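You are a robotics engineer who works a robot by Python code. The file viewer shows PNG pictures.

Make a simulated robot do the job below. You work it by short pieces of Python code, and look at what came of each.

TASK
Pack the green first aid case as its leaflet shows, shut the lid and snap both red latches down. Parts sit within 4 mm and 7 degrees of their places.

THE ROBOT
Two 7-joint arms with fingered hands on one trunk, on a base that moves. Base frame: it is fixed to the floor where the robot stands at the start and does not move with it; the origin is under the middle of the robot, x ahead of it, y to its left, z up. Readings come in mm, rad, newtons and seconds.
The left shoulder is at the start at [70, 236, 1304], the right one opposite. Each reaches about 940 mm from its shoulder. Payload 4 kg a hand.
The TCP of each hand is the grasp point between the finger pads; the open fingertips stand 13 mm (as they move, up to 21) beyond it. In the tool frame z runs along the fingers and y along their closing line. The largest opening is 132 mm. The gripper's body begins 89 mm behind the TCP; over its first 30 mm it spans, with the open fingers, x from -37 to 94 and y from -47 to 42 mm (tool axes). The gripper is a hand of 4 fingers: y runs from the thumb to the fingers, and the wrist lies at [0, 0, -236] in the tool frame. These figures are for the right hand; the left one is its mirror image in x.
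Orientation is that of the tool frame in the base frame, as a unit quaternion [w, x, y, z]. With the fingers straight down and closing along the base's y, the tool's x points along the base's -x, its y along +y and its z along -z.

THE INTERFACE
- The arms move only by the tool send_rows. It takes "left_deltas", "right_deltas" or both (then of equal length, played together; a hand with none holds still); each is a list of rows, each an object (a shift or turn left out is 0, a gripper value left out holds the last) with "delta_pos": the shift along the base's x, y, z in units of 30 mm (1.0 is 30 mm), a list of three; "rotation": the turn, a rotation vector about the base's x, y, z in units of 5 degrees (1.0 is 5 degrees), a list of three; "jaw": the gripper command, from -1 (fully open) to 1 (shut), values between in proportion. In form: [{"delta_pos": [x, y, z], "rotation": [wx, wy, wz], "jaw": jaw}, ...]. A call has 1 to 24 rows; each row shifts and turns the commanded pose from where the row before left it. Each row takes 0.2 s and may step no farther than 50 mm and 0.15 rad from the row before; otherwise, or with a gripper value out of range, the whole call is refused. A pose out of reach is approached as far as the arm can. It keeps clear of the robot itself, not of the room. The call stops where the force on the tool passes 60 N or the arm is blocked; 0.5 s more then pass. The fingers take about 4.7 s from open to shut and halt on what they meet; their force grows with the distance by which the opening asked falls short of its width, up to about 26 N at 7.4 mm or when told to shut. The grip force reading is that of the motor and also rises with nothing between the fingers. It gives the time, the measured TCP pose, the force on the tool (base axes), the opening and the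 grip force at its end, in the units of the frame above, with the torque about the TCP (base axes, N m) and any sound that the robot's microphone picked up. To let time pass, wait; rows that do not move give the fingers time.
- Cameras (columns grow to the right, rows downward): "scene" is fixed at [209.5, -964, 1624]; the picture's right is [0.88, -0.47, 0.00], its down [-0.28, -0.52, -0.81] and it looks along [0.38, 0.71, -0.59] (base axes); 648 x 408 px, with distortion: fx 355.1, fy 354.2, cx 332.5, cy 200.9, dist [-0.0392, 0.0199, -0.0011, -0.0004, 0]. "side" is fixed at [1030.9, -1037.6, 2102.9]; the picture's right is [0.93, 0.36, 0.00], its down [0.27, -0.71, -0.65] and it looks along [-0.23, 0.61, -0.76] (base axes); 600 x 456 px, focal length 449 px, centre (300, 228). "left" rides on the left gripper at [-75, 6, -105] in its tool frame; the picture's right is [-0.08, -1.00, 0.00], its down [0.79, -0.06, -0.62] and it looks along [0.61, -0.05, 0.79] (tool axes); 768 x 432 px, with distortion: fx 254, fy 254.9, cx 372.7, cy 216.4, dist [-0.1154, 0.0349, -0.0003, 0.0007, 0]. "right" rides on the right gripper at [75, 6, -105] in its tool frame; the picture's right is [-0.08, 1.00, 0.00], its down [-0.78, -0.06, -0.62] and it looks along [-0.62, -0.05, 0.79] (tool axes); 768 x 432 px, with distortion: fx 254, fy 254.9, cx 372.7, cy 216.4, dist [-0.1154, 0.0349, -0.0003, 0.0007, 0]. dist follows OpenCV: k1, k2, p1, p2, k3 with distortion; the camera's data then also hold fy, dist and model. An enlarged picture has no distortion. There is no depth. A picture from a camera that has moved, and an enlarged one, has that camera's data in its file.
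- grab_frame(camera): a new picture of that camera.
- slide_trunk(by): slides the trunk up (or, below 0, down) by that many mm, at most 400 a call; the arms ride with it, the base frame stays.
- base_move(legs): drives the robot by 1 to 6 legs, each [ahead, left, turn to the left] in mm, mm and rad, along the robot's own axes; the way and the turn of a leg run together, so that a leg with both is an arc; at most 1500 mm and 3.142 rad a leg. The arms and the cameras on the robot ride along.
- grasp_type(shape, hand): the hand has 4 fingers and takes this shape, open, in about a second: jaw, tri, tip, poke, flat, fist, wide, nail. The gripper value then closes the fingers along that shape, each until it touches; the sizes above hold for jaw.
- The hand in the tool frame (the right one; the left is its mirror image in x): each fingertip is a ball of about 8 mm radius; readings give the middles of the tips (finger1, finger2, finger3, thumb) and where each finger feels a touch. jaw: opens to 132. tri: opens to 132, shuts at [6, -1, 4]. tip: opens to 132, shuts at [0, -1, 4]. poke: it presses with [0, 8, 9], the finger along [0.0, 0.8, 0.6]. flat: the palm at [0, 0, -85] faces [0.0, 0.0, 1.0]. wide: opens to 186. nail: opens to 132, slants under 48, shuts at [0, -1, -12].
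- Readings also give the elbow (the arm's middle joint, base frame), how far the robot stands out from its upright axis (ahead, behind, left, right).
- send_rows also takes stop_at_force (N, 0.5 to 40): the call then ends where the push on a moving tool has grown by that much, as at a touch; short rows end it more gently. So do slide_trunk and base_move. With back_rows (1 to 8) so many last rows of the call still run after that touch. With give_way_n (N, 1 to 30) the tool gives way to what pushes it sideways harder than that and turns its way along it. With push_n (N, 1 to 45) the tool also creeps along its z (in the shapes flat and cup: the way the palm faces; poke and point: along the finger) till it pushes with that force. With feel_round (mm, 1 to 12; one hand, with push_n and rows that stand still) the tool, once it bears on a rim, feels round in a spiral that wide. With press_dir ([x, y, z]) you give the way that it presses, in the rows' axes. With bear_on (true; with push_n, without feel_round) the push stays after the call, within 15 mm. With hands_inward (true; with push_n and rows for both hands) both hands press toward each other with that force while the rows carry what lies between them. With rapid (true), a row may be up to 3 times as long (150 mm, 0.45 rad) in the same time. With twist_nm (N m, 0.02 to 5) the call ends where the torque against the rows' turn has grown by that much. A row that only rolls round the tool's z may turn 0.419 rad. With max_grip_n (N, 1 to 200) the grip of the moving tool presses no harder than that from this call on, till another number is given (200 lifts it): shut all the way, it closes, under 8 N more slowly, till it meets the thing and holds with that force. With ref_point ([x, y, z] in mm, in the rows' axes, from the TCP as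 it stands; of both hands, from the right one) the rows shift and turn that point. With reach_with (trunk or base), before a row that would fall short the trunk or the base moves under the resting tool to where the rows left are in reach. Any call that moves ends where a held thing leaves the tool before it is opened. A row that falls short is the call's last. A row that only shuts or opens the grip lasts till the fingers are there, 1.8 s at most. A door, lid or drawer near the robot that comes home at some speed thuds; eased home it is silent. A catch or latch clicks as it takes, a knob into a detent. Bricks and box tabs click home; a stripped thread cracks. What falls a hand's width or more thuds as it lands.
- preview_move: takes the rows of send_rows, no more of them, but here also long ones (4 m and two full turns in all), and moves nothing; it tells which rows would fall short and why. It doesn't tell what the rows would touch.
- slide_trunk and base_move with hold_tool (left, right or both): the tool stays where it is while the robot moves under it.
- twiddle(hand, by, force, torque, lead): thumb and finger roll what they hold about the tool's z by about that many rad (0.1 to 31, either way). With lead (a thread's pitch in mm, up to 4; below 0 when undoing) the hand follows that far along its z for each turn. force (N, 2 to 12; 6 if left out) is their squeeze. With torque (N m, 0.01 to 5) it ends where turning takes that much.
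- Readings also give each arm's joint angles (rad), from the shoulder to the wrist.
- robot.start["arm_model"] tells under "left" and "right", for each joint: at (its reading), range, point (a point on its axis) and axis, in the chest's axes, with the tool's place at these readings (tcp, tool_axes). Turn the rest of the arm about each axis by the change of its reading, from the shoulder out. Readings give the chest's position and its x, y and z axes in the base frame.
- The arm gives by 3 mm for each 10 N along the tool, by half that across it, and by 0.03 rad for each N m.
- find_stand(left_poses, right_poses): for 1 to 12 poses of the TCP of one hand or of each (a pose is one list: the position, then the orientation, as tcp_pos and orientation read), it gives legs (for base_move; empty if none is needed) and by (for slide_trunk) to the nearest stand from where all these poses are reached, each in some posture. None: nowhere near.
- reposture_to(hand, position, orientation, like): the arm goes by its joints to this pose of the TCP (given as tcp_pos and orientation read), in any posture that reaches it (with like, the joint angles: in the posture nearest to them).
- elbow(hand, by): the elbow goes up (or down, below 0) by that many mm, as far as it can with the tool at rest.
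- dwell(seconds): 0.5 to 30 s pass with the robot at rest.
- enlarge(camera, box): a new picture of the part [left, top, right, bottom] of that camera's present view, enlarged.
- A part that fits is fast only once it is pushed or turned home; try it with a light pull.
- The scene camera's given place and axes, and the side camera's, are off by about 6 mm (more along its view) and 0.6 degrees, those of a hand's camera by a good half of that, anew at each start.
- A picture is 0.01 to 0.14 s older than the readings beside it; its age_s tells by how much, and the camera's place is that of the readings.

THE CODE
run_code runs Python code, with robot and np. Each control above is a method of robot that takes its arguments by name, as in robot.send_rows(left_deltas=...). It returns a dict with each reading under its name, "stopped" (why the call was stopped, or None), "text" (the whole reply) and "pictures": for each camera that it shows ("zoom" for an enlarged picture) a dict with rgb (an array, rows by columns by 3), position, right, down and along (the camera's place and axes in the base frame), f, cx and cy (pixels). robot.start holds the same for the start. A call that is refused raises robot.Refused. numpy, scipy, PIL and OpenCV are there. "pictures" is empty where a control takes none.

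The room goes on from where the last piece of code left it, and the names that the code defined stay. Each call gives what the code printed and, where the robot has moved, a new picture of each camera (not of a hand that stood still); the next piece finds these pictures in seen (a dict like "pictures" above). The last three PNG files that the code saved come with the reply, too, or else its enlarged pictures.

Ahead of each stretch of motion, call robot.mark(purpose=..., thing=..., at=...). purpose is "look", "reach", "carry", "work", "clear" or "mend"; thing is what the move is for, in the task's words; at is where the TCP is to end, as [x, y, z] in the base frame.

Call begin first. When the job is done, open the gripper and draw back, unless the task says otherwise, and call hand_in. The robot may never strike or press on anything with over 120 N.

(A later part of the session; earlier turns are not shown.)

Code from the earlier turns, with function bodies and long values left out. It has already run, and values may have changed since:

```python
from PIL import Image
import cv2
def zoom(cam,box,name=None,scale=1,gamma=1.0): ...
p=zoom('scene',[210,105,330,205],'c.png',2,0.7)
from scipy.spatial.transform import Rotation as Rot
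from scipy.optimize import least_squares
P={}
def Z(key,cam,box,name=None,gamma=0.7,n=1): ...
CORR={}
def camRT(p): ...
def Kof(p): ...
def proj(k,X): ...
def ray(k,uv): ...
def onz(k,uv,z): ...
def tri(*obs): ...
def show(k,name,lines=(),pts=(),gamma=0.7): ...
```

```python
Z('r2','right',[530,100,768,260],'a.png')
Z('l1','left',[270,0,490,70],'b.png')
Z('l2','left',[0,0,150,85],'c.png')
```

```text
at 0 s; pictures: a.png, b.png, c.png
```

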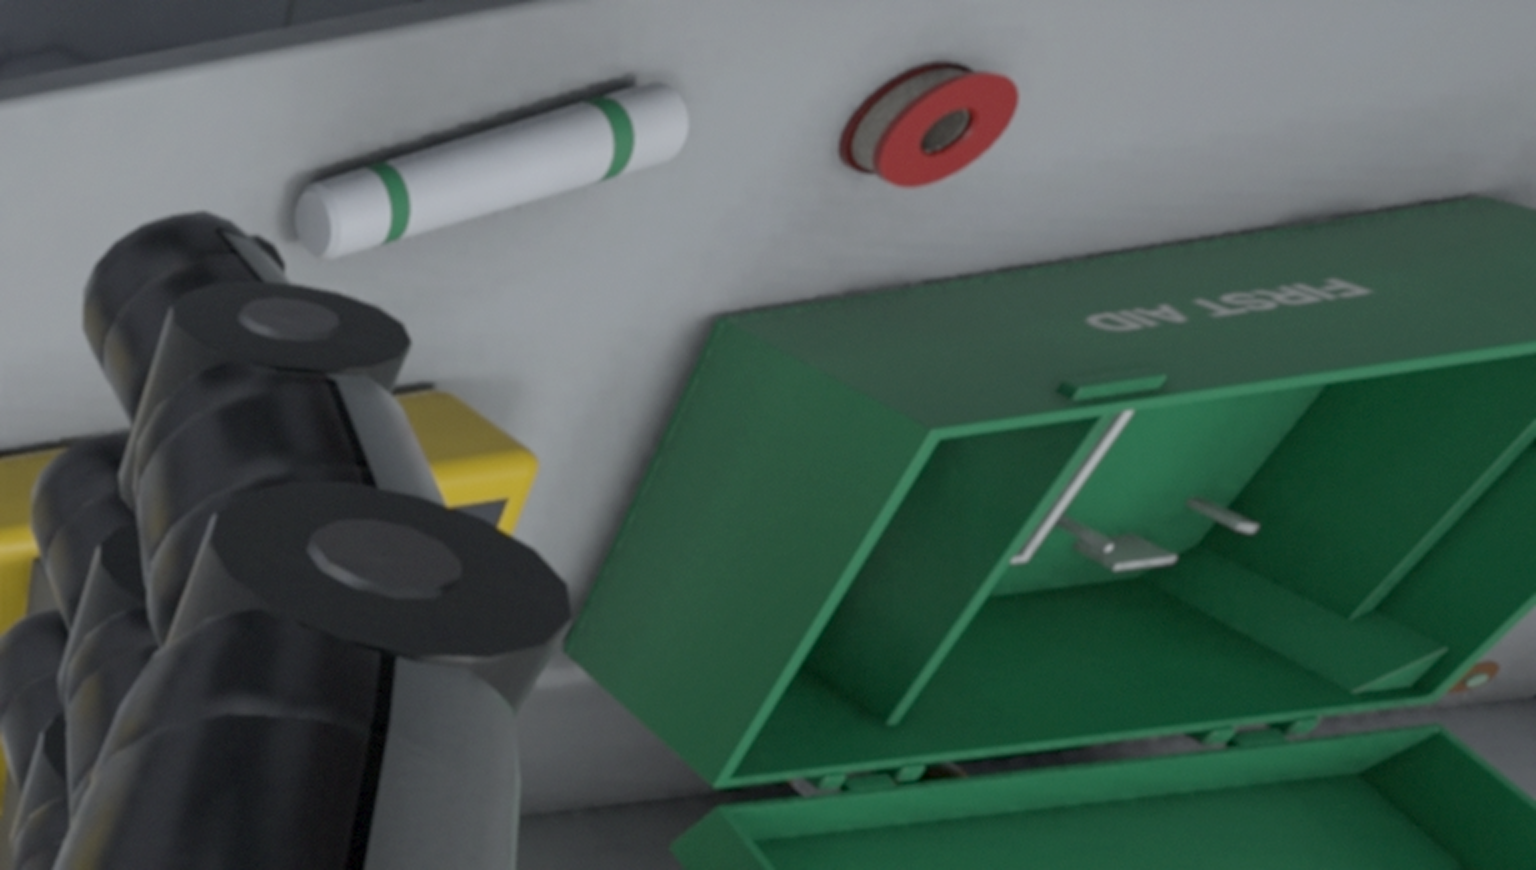

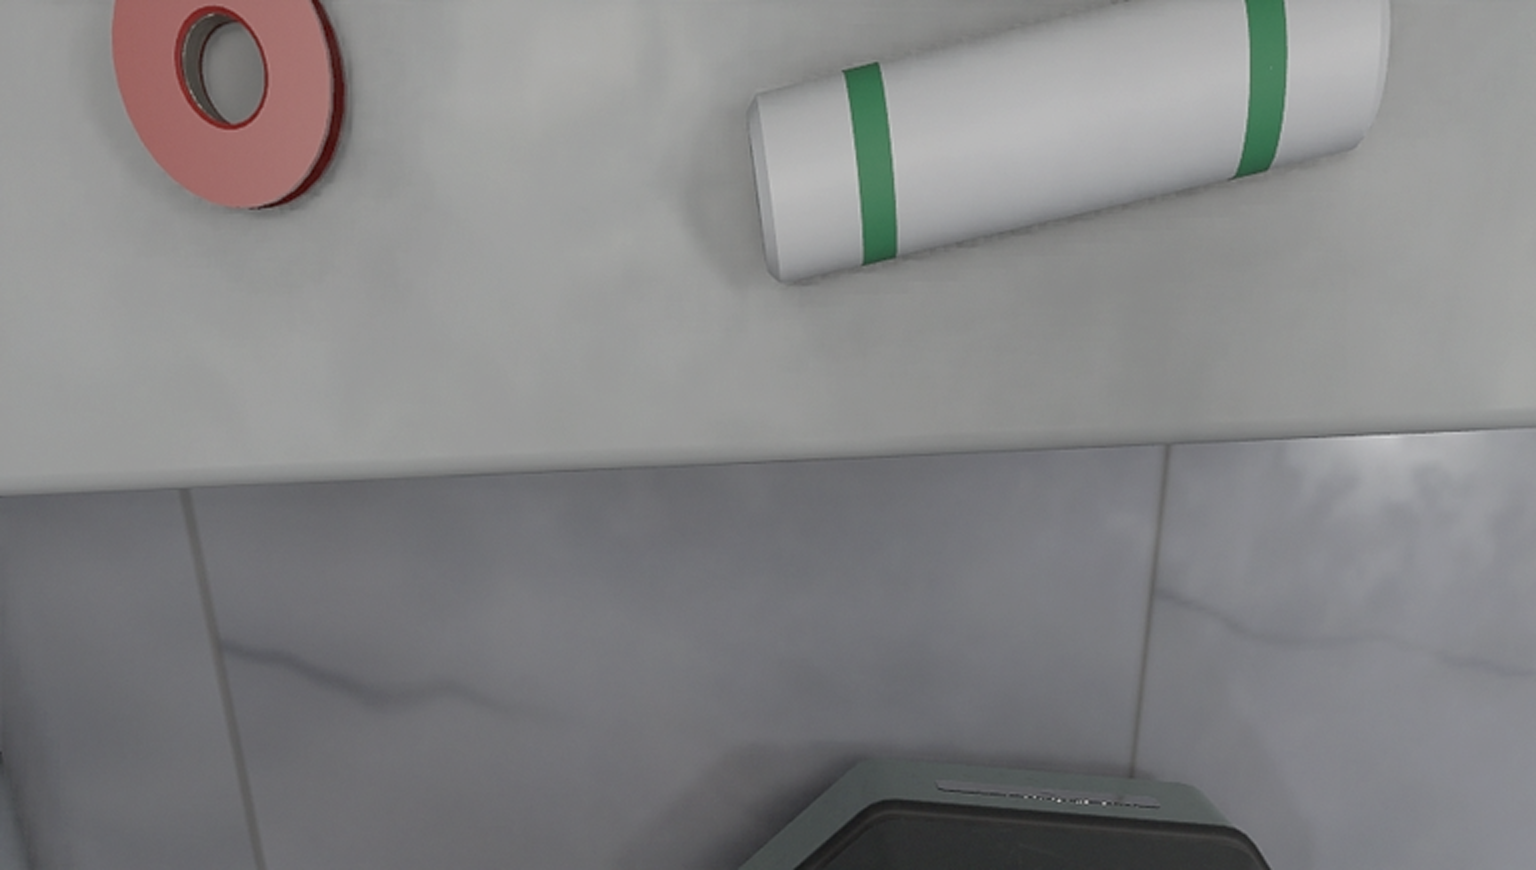

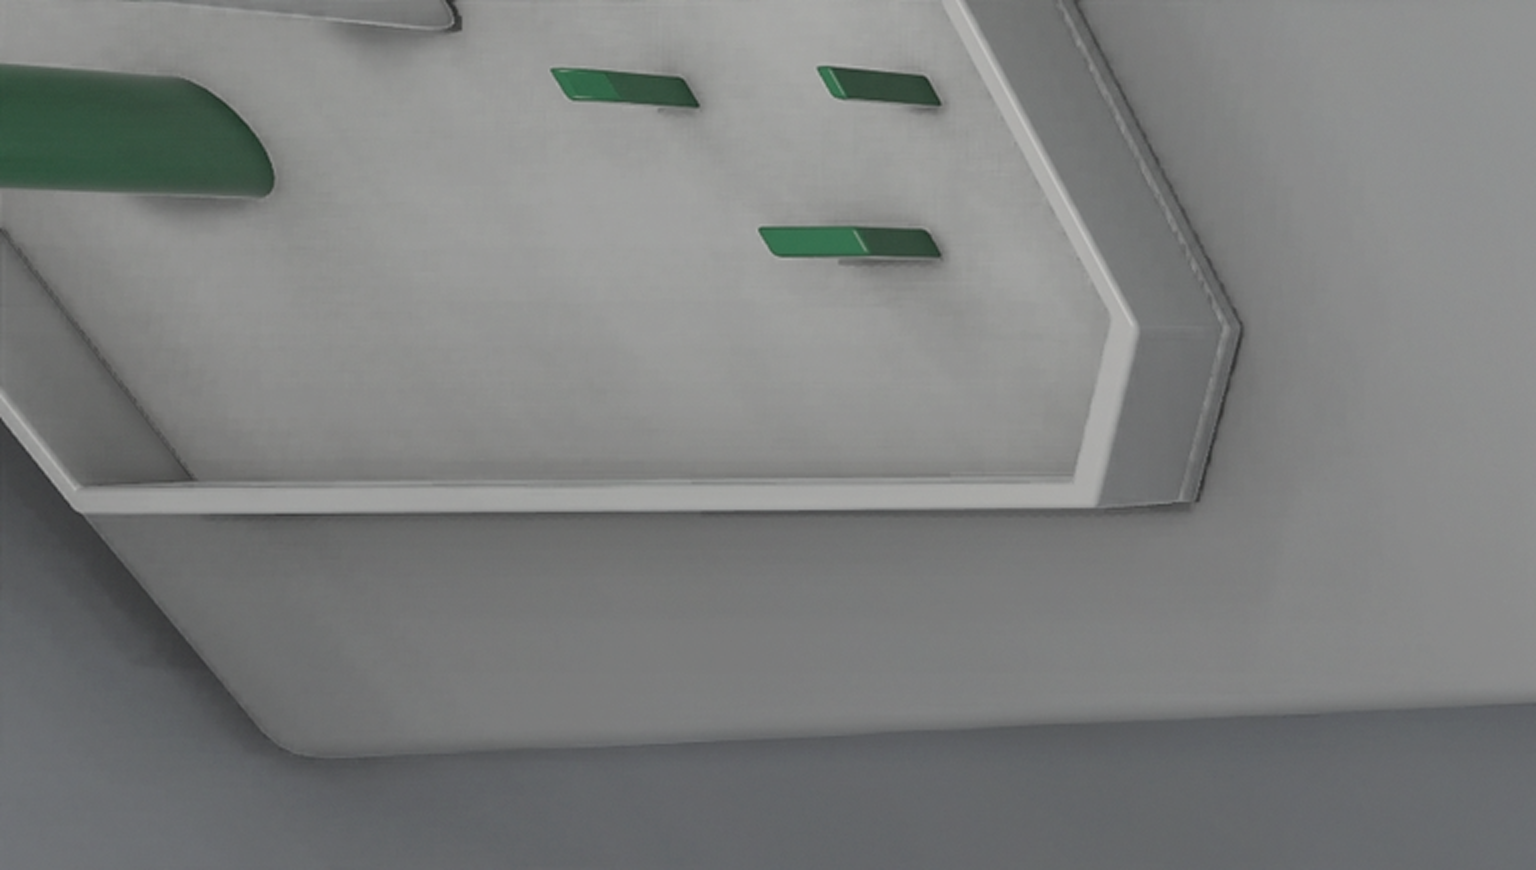

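```python
Z('sc4','scene',[262,85,345,175],'a.png')
Z('sd4','side',[325,92,415,187],'b.png')
Z('sd5','side',[185,60,320,210],'c.png')
```

```text
at 0 s; pictures: a.png, b.png, c.png
```

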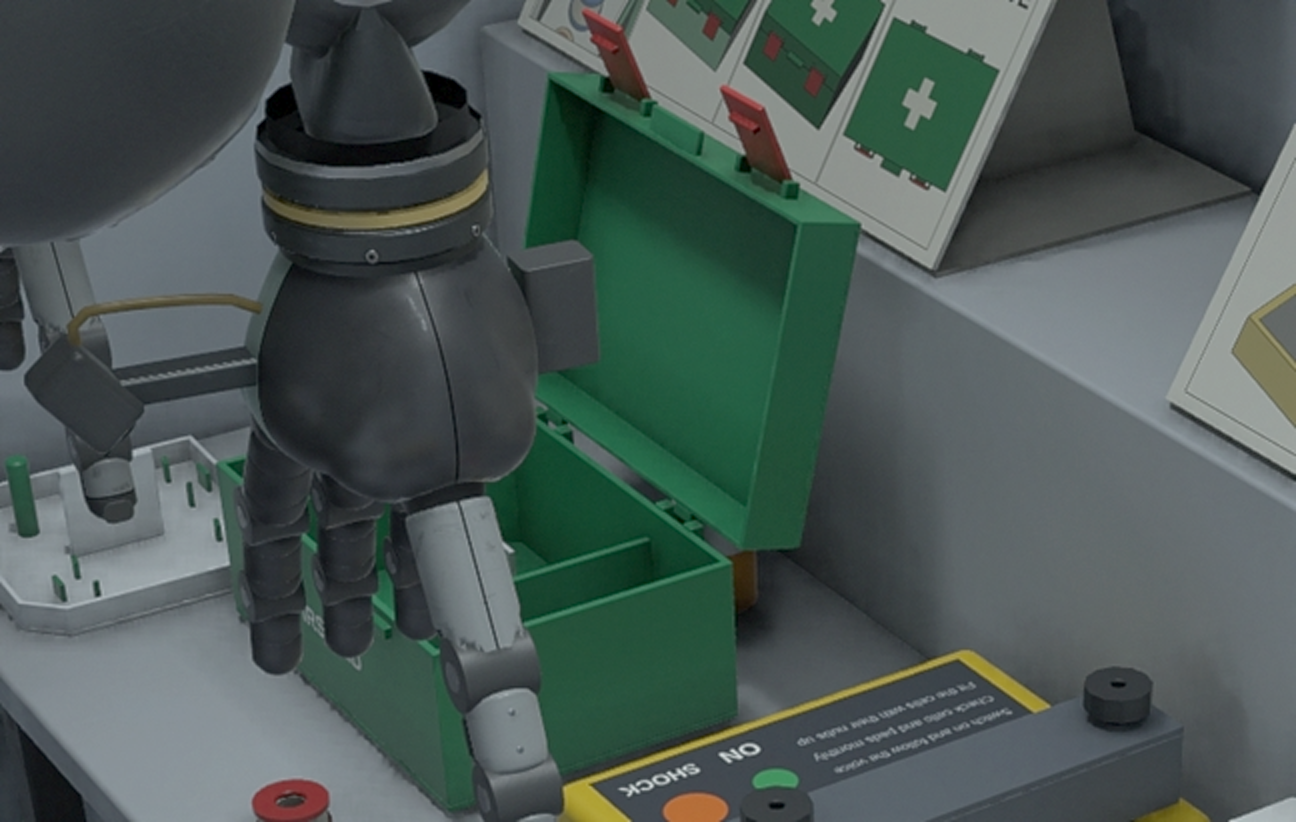

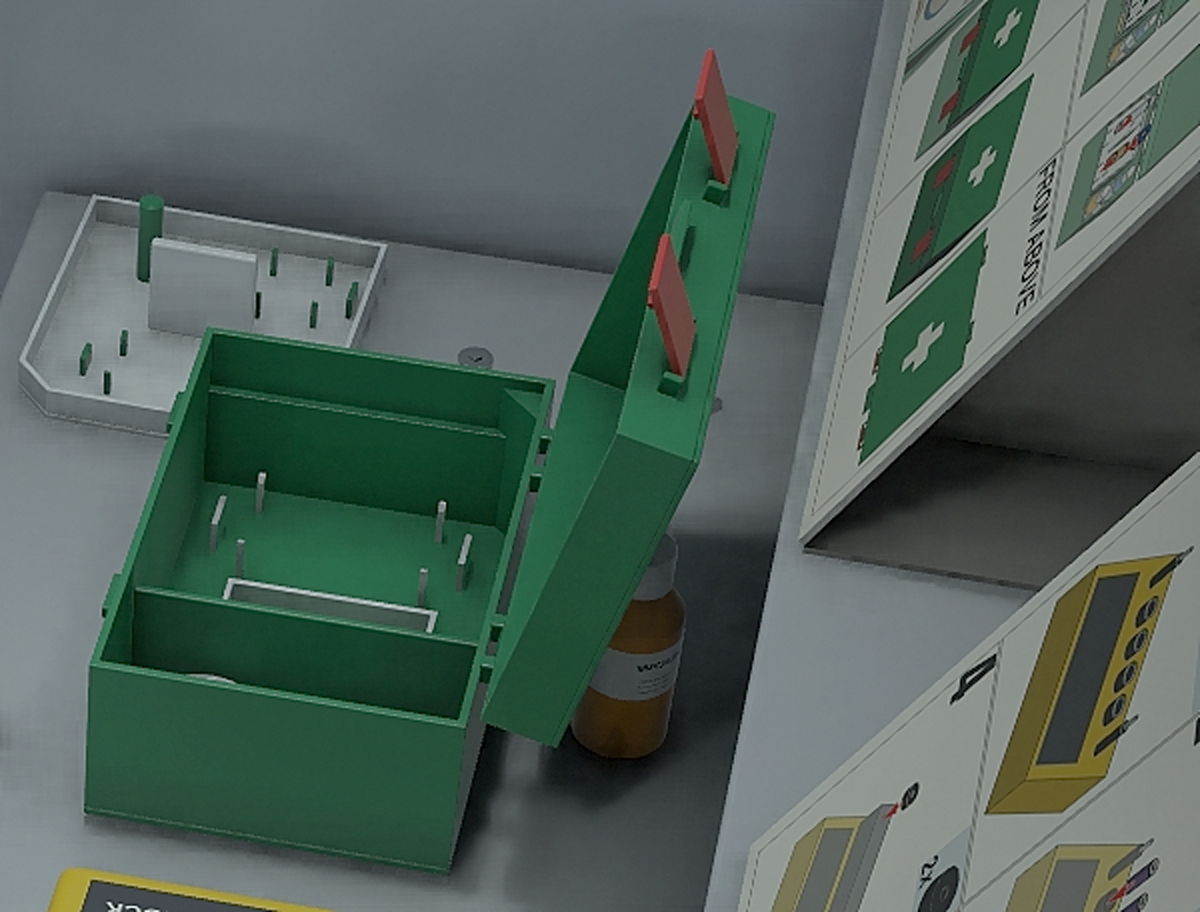

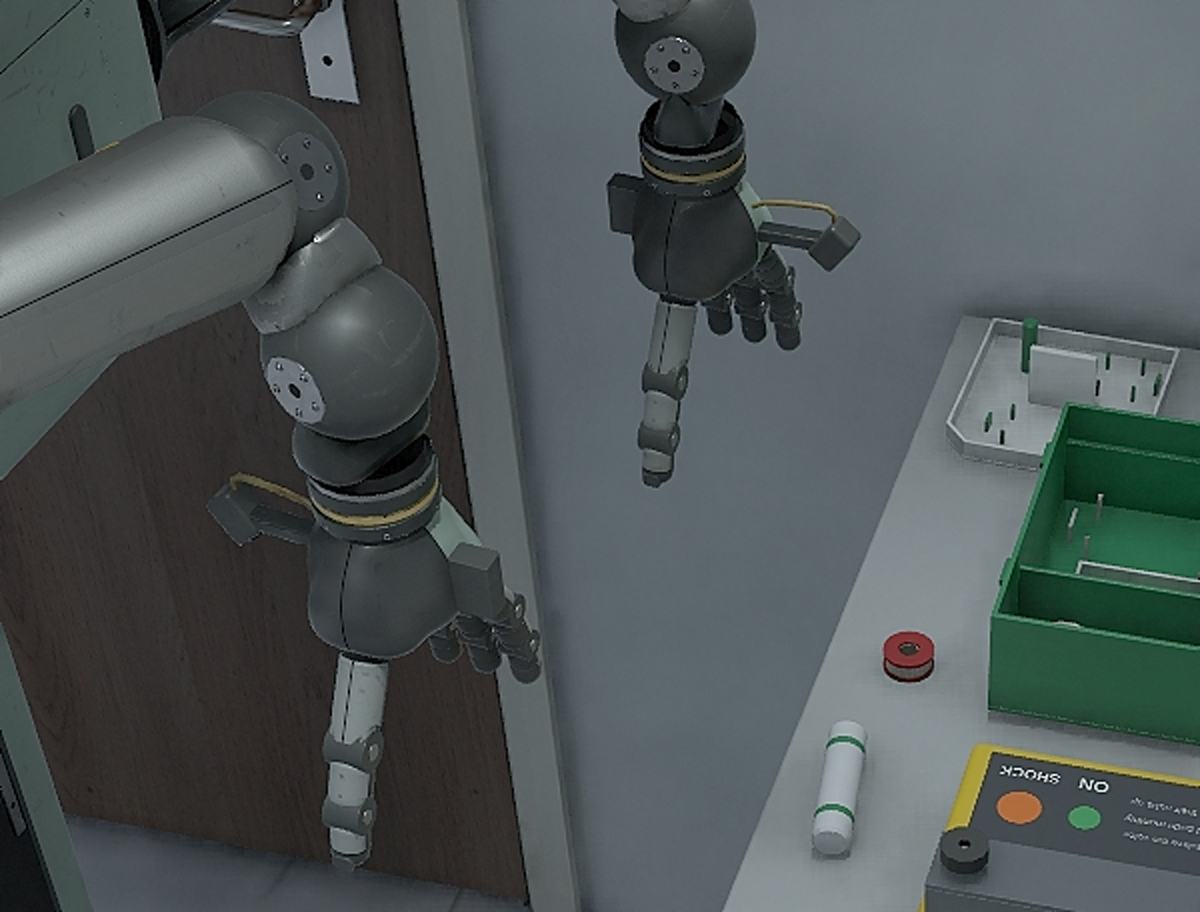

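```python
OBS={
'cpA':[('sd1',(287,129)),('sc2',(91,356)),('r1',(840,98))],
'cpB':[('sd1',(507,191)),('sc2',(328,272)),('r1',(851,341))],
'cpC':[('sd1',(460,288)),('sc2',(398,353)),('r1',(714,351))],
'cpD':[('sd1',(236,225)),('sc2',(158,443)),('r1',(685,111))],
'cpDb':[('sd1',(243,291)),('sc2',(162,535)),('r1',(690,62))],
'cpCb':[('sd1',(464,353)),('sc2',(395,447))],
'cpAb':[('sc2',(96,447)),('r1',(833,49))],
'bbtop':[('sd1',(381,461)),('sc2',(661,400)),('r1',(355,538))],
'bttop':[('sd1',(574,628)),('sc2',(807,510)),('r1',(456,526))],
'yel':[('sd2',(829,122)),('sc2',(1187,628)),('r1',(268,664))],
'mat1':[('sd1',(612,856)),('sd2',(783,64)),('sc2',(1029,654)),('r1',(332,572))],
'mat2':[('sd2',(665,501)),('sc3',(739,318))],
'mat3':[('sd2',(1018,580)),('sc3',(981,142))],
'mat4':[('sd2',(1106,130)),('r1',(443,792))],
'air':[('sd1',(832,269)),('sc2',(642,142))],
'bcap':[('sd2',(792,257)),('sc3',(591,63)),('r1',(113,698))],
'filt':[('sd1',(883,48)),('r1',(1060,686))],
'rttop':[('sd3',(93,750)),('sc1',(602,556)),('r2',(946,129)),('l1',(221,67))],
'cFR':[('sd3',(259,684)),('sd4',(90,663)),('r2',(930,431))],
'cBR':[('sd3',(735,760)),('sd4',(463,725)),('r2',(716,787)),('sc4',(732,563)),('sc1',(998,342))],
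'cFL':[('sd3',(407,257)),('sd4',(207,328)),('sc1',(537,252)),('sc4',(219,461))],
'cFRb':[('sd3',(251,872)),('sd4',(84,812)),('r2',(717,315)),('sc1',(745,568)),('sc4',(447,810))],
'cBRb':[('sd4',(448,873)),('r2',(566,648)),('sc1',(1002,482)),('sc4',(736,716))],
'tFL':[('sd3',(262,89)),('sc1',(279,287)),('l2',(78,513))],
'tC1':[('sd3',(169,297)),('sc1',(359,384)),('l2',(1098,508))],
'tC2':[('sd3',(203,338)),('sc1',(403,385)),('l2',(1138,326))],
'tBL':[('sd3',(634,150)),('sc1',(513,229))],
'lidTR':[('sd4',(697,461)),('sc4',(861,224))],
'lidRR':[('sd4',(617,433)),('sc4',(798,225))],
'lidHT':[('sd4',(556,747)),('sc4',(799,547))],
'lidHR':[('sd4',(484,721)),('sc4',(745,549)),('r2',(718,805))],
'shock':[('sd5',(1019,807)),('sc1',(966,566))],
'knob':[('sd5',(964,844)),('sc1',(1039,562))],
}
CAMS=['scene','side','left','right']
def BA(OBS,fixed={},extra=None,verbose=True):
    names=[n for n in OBS if n not in fixed]
    X0=[tri(*OBS[n])[0] for n in names]
    x0=np.concatenate([np.concatenate([CORR.get(c,np.zeros(6))*np.array([1,1,1,1000,1000,1000]) for c in CAMS])]+X0)
    def res(x):
        r=[]
        for i,c in enumerate(CAMS):
            v=x[6*i:6*i+6]; CORR[c]=np.r_[v[:3],v[3:]/1000]
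            sg=np.array([4,4,7,6,6,6.]) if c in('scene','side') else np.array([2,2,3,3.5,3.5,3.5])
            r+=list(v/sg)
        pts={n:x[24+3*j:27+3*j] for j,n in enumerate(names)}; pts.update(fixed)
        cache={}
        for n in OBS:
            for k,uv in OBS[n]:
                p=P[k]
                if k not in cache: cache[k]=camRT(p)
                R,t=cache[k]
                if p.get('dist') is None:
                    Xc=(pts[n]-t)@R; u=np.array([Xc[0]/Xc[2]*p['f']+p['cx'],Xc[1]/Xc[2]*p.get('fy',p['f'])+p['cy']])*p['s']
                else: u=proj(k,pts[n])[0]
                r+=list((u-np.array(uv))/(1.5 if p['cam'] in('scene','side') else max(2.0,p['f']*p['s']*0.0015)))
        if extra: r+=list(extra(pts))
        return np.array(r)
    s=least_squares(res,x0,loss='soft_l1'); res(s.x)
    pts={n:s.x[24+3*j:27+3*j] for j,n in enumerate(names)}; pts.update(fixed)
    if verbose:
        for c in CAMS: print(c,CORR[c][:3],np.degrees(CORR[c][3:]))
        for n in OBS: print(n,pts[n],[round(float(np.linalg.norm(proj(k,pts[n])[0]-np.array(uv))),1) for k,uv in OBS[n]])
    return pts
PT=BA(OBS)
```

```text
scene [-2.1   3.4  -2.44] [-0.07 -0.6  -0.25]
side [-0.03 -0.53  5.23] [0.02 0.02 0.05]
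left [-0.55 -0.41 -2.52] [ 0.05 -0.18 -0.01]
right [-0.68  0.12 -0.23] [ 0.07 -0.12 -0.44]
cpA [ 550.91 -154.67  858.76] [0.2, 0.1, 0.3]
cpB [ 637.75 -153.09  859.52] [0.2, 0.4, 0.8]
cpC [ 638.58 -199.71  859.71] [0.1, 0.3, 0.6]
cpD [ 551.94 -201.82  858.81] [0.2, 0.5, 0.7]
cpDb [ 552.21 -202.02  819.49] [1.5, 0.5, 2.3]
cpCb [ 638.38 -198.99  818.7 ] [0.7, 0.6]
cpAb [ 551.22 -154.72  819.38] [0.2, 0.4]
bbtop [ 660.91 -315.85  921.97] [0.4, 0.4, 0.3]
bttop [ 724.6  -307.76  843.9 ] [0.4, 0.3, 0.9]
yel [ 796.71 -403.06  843.88] [1.4, 1.0, 1.3]
mat1 [ 763.71 -373.05  822.16] [0.4, 1.2, 1.3, 2.4]
mat2 [ 791.11 -579.08  822.92] [0.4, 0.4]
mat3 [ 937.63 -558.95  823.63] [0.9, 0.8]
mat4 [ 910.41 -353.47  824.22] [0.4, 0.8]
air [ 761.23 -149.28  866.82] [0.5, 0.5]
bcap [ 806.04 -472.03  850.73] [0.4, 0.8, 1.2]
filt [755.79 -83.44 913.04] [0.5, 0.9]
rttop [533.24 302.75 832.91] [0.2, 0.6, 0.9, 0.4]
cFR [601.22 276.27 905.57] [0.8, 1.4, 0.2]
cBR [758.27 295.47 905.77] [1.4, 2.5, 1.2, 1.9, 0.4]
cFL [574.   511.24 906.32] [0.7, 0.7, 0.7, 0.8]
cFRb [600.58 277.09 820.83] [1.2, 0.4, 0.6, 0.6, 3.3]
cBRb [758.25 297.67 819.8 ] [0.4, 1.3, 1.0, 0.2]
tFL [459.08 687.7  833.2 ] [0.1, 1.2, 1.1]
tC1 [470.21 550.89 831.5 ] [2.9, 2.1, 1.0]
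tC2 [491.1  531.75 833.63] [1.0, 0.9, 1.6]
tBL [607.42 699.34 834.49] [0.4, 0.6]
lidTR [ 833.09  303.66 1056.66] [0.5, 0.6]
lidRR [ 801.07  302.85 1062.05] [0.4, 0.4]
lidHT [795.95 299.95 902.15] [0.1, 0.1]
lidHR [765.52 296.87 909.55] [0.8, 1.1, 1.3]
shock [668.48 140.32 877.95] [0.1, 0.1]
knob [664.54  45.79 933.46] [0.2, 0.1]
at 0 s; pictures: none, as the robot has not moved
```

```python
TZ=819.5
th=np.radians(6.8); CU=np.array([np.cos(th),np.sin(th),0]); CV=np.array([-np.sin(th),np.cos(th),0]); EZ=np.array([0,0,1.])
C0=(PT['cFL']+PT['cBR'])/2; C0[2]=TZ; print(C0)
def toC(X): X=np.array(X)-C0; return np.array([X@CU,X@CV,X@EZ]).T
def frC(u,v=None,w=None):
    if v is None: u,v,w=u
    return C0+u*CU+v*CV+w*EZ
for n in ['cFR','cBR','cFL','lidTR','lidRR','lidHT','lidHR','tFL','tBL','tC1','tC2','rttop']: print(n,toC(PT[n]))
print('BL',toC(onz('sd3',(847,324),906)))
for n,o in {'latchL tip':[('sd4',(711,51)),('sc4',(586,9))],'latchR tipL':[('sd4',(667,236)),('sc4',(724,87))],'latchR tipR':[('sd4',(654,290)),('sc4',(759,107))],
 'leaf corner':[('sd4',(801,545)),('sc4',(935,270))],'div back':[('sd4',(477,645)),('sc4',(648,540)),('r2',(892,724))],
 'postBL':[('sd3',(705,480)),('r2',(1251,527))],'postBR':[('sd3',(681,564)),('r2',(1108,546))],'endB':[('sd3',(734,537)),('r2',(1146,564))],'frameBL':[('sd3',(698,617)),('r2',(1027,561))],
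 'peg':[('sd3',(336,95)),('sc1',(355,250))],'hF':[('sd3',(339,147)),('sc1',(396,259))],
 'batt':[('sd3',(746,294)),('r2',(1478,680))],
 'defib BL':[('sd5',(976,746)),('sc1',(847,542))]}.items():
    X,e=tri(*o); print(n,X,toC(X),e)
for n,k,uv in [('shelf foot','sc2',(935,70)),('shelf foot','sc2',(1295,325)),('shelf foot','sc4',(800,560)),('shelf foot','sc4',(930,655)),('table edge','sd3',(200,85)),('table left','sd4',(820,303)),('amber','sd3',(929,757)),('edge','sd1',(0,770)),('edge','sd1',(305,0))]:
    X=onz(k,uv,TZ); print(n,X,toC(X))
for n,uv in [('postFL',(473,490)),('postFR',(447,570)),('postBL',(701,526)),('endF',(415,539)),('endB',(727,589))]:
    print(n,toC(onz('sd3',uv,TZ+3)))
Z('sd6','side',[352,140,392,180],'a.png',gamma=0.5,n=6)
Z('sc5','scene',[300,130,330,160],'b.png',gamma=0.5,n=6)
Z('sd7','side',[322,128,367,173],'c.png',gamma=0.6,n=6)
```

```text
[666.13 403.36 819.5 ]
cFR [ -79.5  -118.5    86.07]
cBR [  78.71 -118.03   86.27]
cFL [-78.71 118.03  86.82]
lidTR [ 153.98 -118.77  237.16]
lidRR [ 122.09 -115.77  242.55]
lidHT [ 116.66 -118.05   82.65]
lidHR [  86.08 -117.51   90.05]
tFL [-171.93  306.86   13.7 ]
tBL [-23.26 300.86  14.99]
tC1 [-177.08  169.7    12.  ]
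tC2 [-158.6   148.22   14.13]
rttop [-143.87  -84.16   13.41]
BL [ 79.67 118.11  86.5 ]
latchL tip [ 782.12  499.62 1105.62] [126.57  81.85 286.12] [0.3, 0.3]
latchR tipL [ 797.22  371.65 1104.98] [126.41 -47.   285.48] [0.1, 0.1]
latchR tipR [ 800.48  338.95 1104.47] [125.77 -79.86 284.97] [1.1, 1.1]
leaf corner [ 876.75  312.91 1022.09] [ 198.43 -114.75  202.59] [0.4, 0.4]
div back [744.61 365.22 889.2 ] [ 73.41 -47.16  69.7 ] [0.4, 0.7, 1.0]
postBL [692.66 503.99 845.05] [38.25 96.79 25.55] [0.1, 0.1]
postBR [698.05 455.76 845.28] [37.9  48.26 25.78] [0.1, 0.1]
endB [710.46 481.12 842.15] [53.22 71.97 22.65] [0.3, 0.3]
frameBL [709.62 440.5  837.21] [47.58 31.73 17.71] [0.4, 0.4]
peg [500.64 652.26 863.91] [-134.86  266.75   44.41] [0.0, 0.0]
hF [515.64 610.84 872.17] [-124.87  223.84   52.67] [0.4, 0.4]
batt [700.97 500.58 927.46] [ 46.1   92.41 107.96] [3.3, 3.3]
defib BL [624.41 182.25 880.2 ] [ -67.61 -214.61   60.7 ] [1.1, 1.1]
shelf foot [ 916.28 -110.8   819.5 ] [ 187.51 -540.16    0.  ]
shelf foot [ 939.29 -287.56  819.5 ] [ 189.43 -718.4     0.  ]
shelf foot [857.65 431.63 819.5 ] [193.52   5.4    0.  ]
shelf foot [871.44 307.99 819.5 ] [ 192.57 -119.01    0.  ]
table edge [429.09 700.04 819.5 ] [-200.25  322.66    0.  ]
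table left [814.04 748.77 819.5 ] [187.76 325.47   0.  ]
amber [801.86 417.56 819.5 ] [136.45  -1.97   0.  ]
edge [ 558.22 -414.86  819.5 ] [-204.03 -799.69    0.  ]
edge [516.14 -65.5  819.5 ] [-204.45 -447.8     0.  ]
postFL [-45.77  98.76   3.  ]
postFR [-46.06  52.22   3.  ]
postBL [38.49 98.82  3.  ]
endF [-60.73  66.38   3.  ]
endB [53.48 66.36  3.  ]
at 0 s; pictures: a.png, b.png, c.png
```

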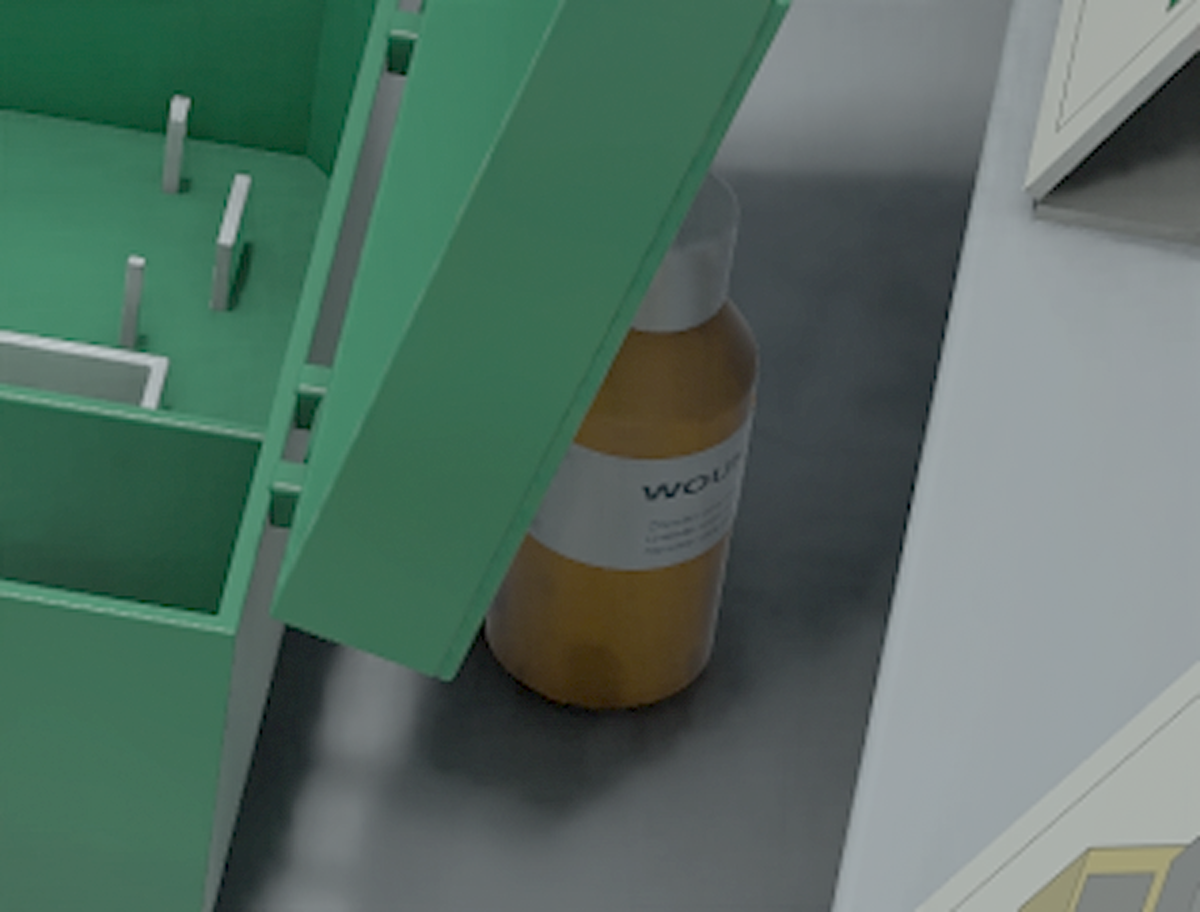

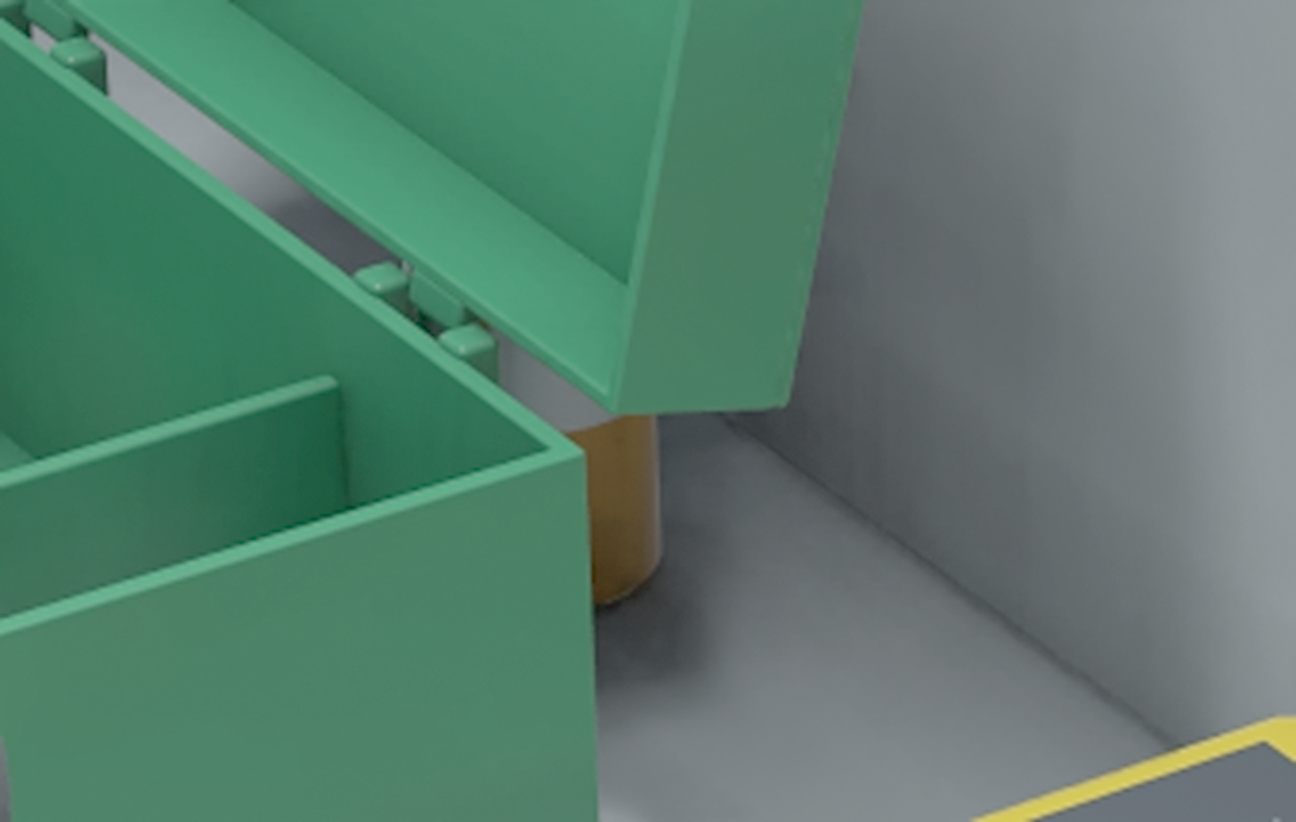

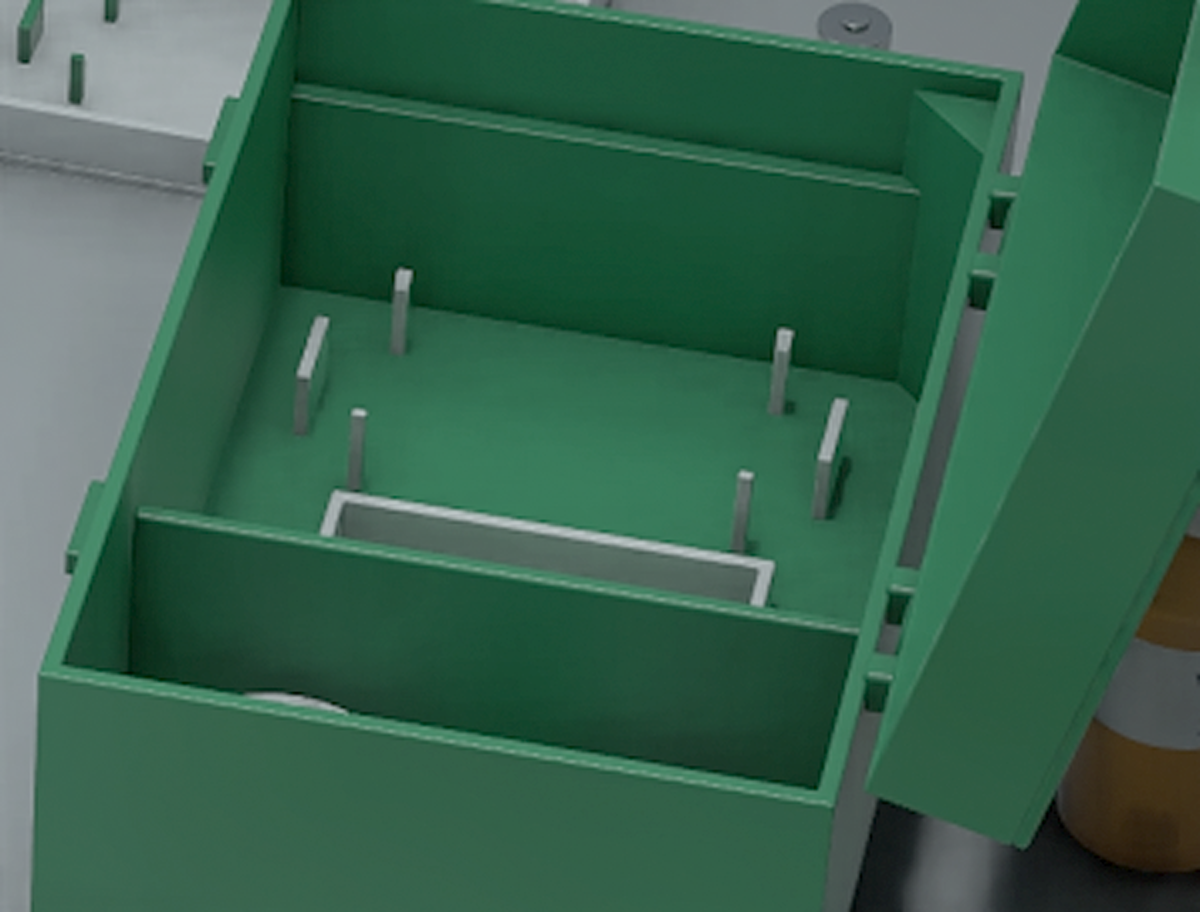

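```python
for c in CAMS:
    p=dict(robot.start['pictures'][c]); p['cam']=c; p['s']=2; P[c+'0']=p
show('scene0','a.png',gamma=0.55); show('left0','b.png',gamma=0.55); show('right0','c.png',gamma=0.55)
r=robot.preview_move(right_deltas=[{'delta_pos':[5,0,-5]}]); print(r)
```

```text
{'stopped': None, 'text': 'every row is in reach\nright fingertips at the last pose, as now bent (base frame): [[576.0, -106.0, 997.0], [599.0, -106.0, 997.0], [622.0, -106.0, 997.0], [599.0, -255.0, 998.0]]', 'every row is in reach': '', 'right fingertips at the last pose, as now bent (base frame)': [[576.0, -106.0, 997.0], [599.0, -106.0, 997.0], [622.0, -106.0, 997.0], [599.0, -255.0, 998.0]], 'pictures': {}}
at 0 s; pictures: scene, side, a.png, b.png, c.png
```

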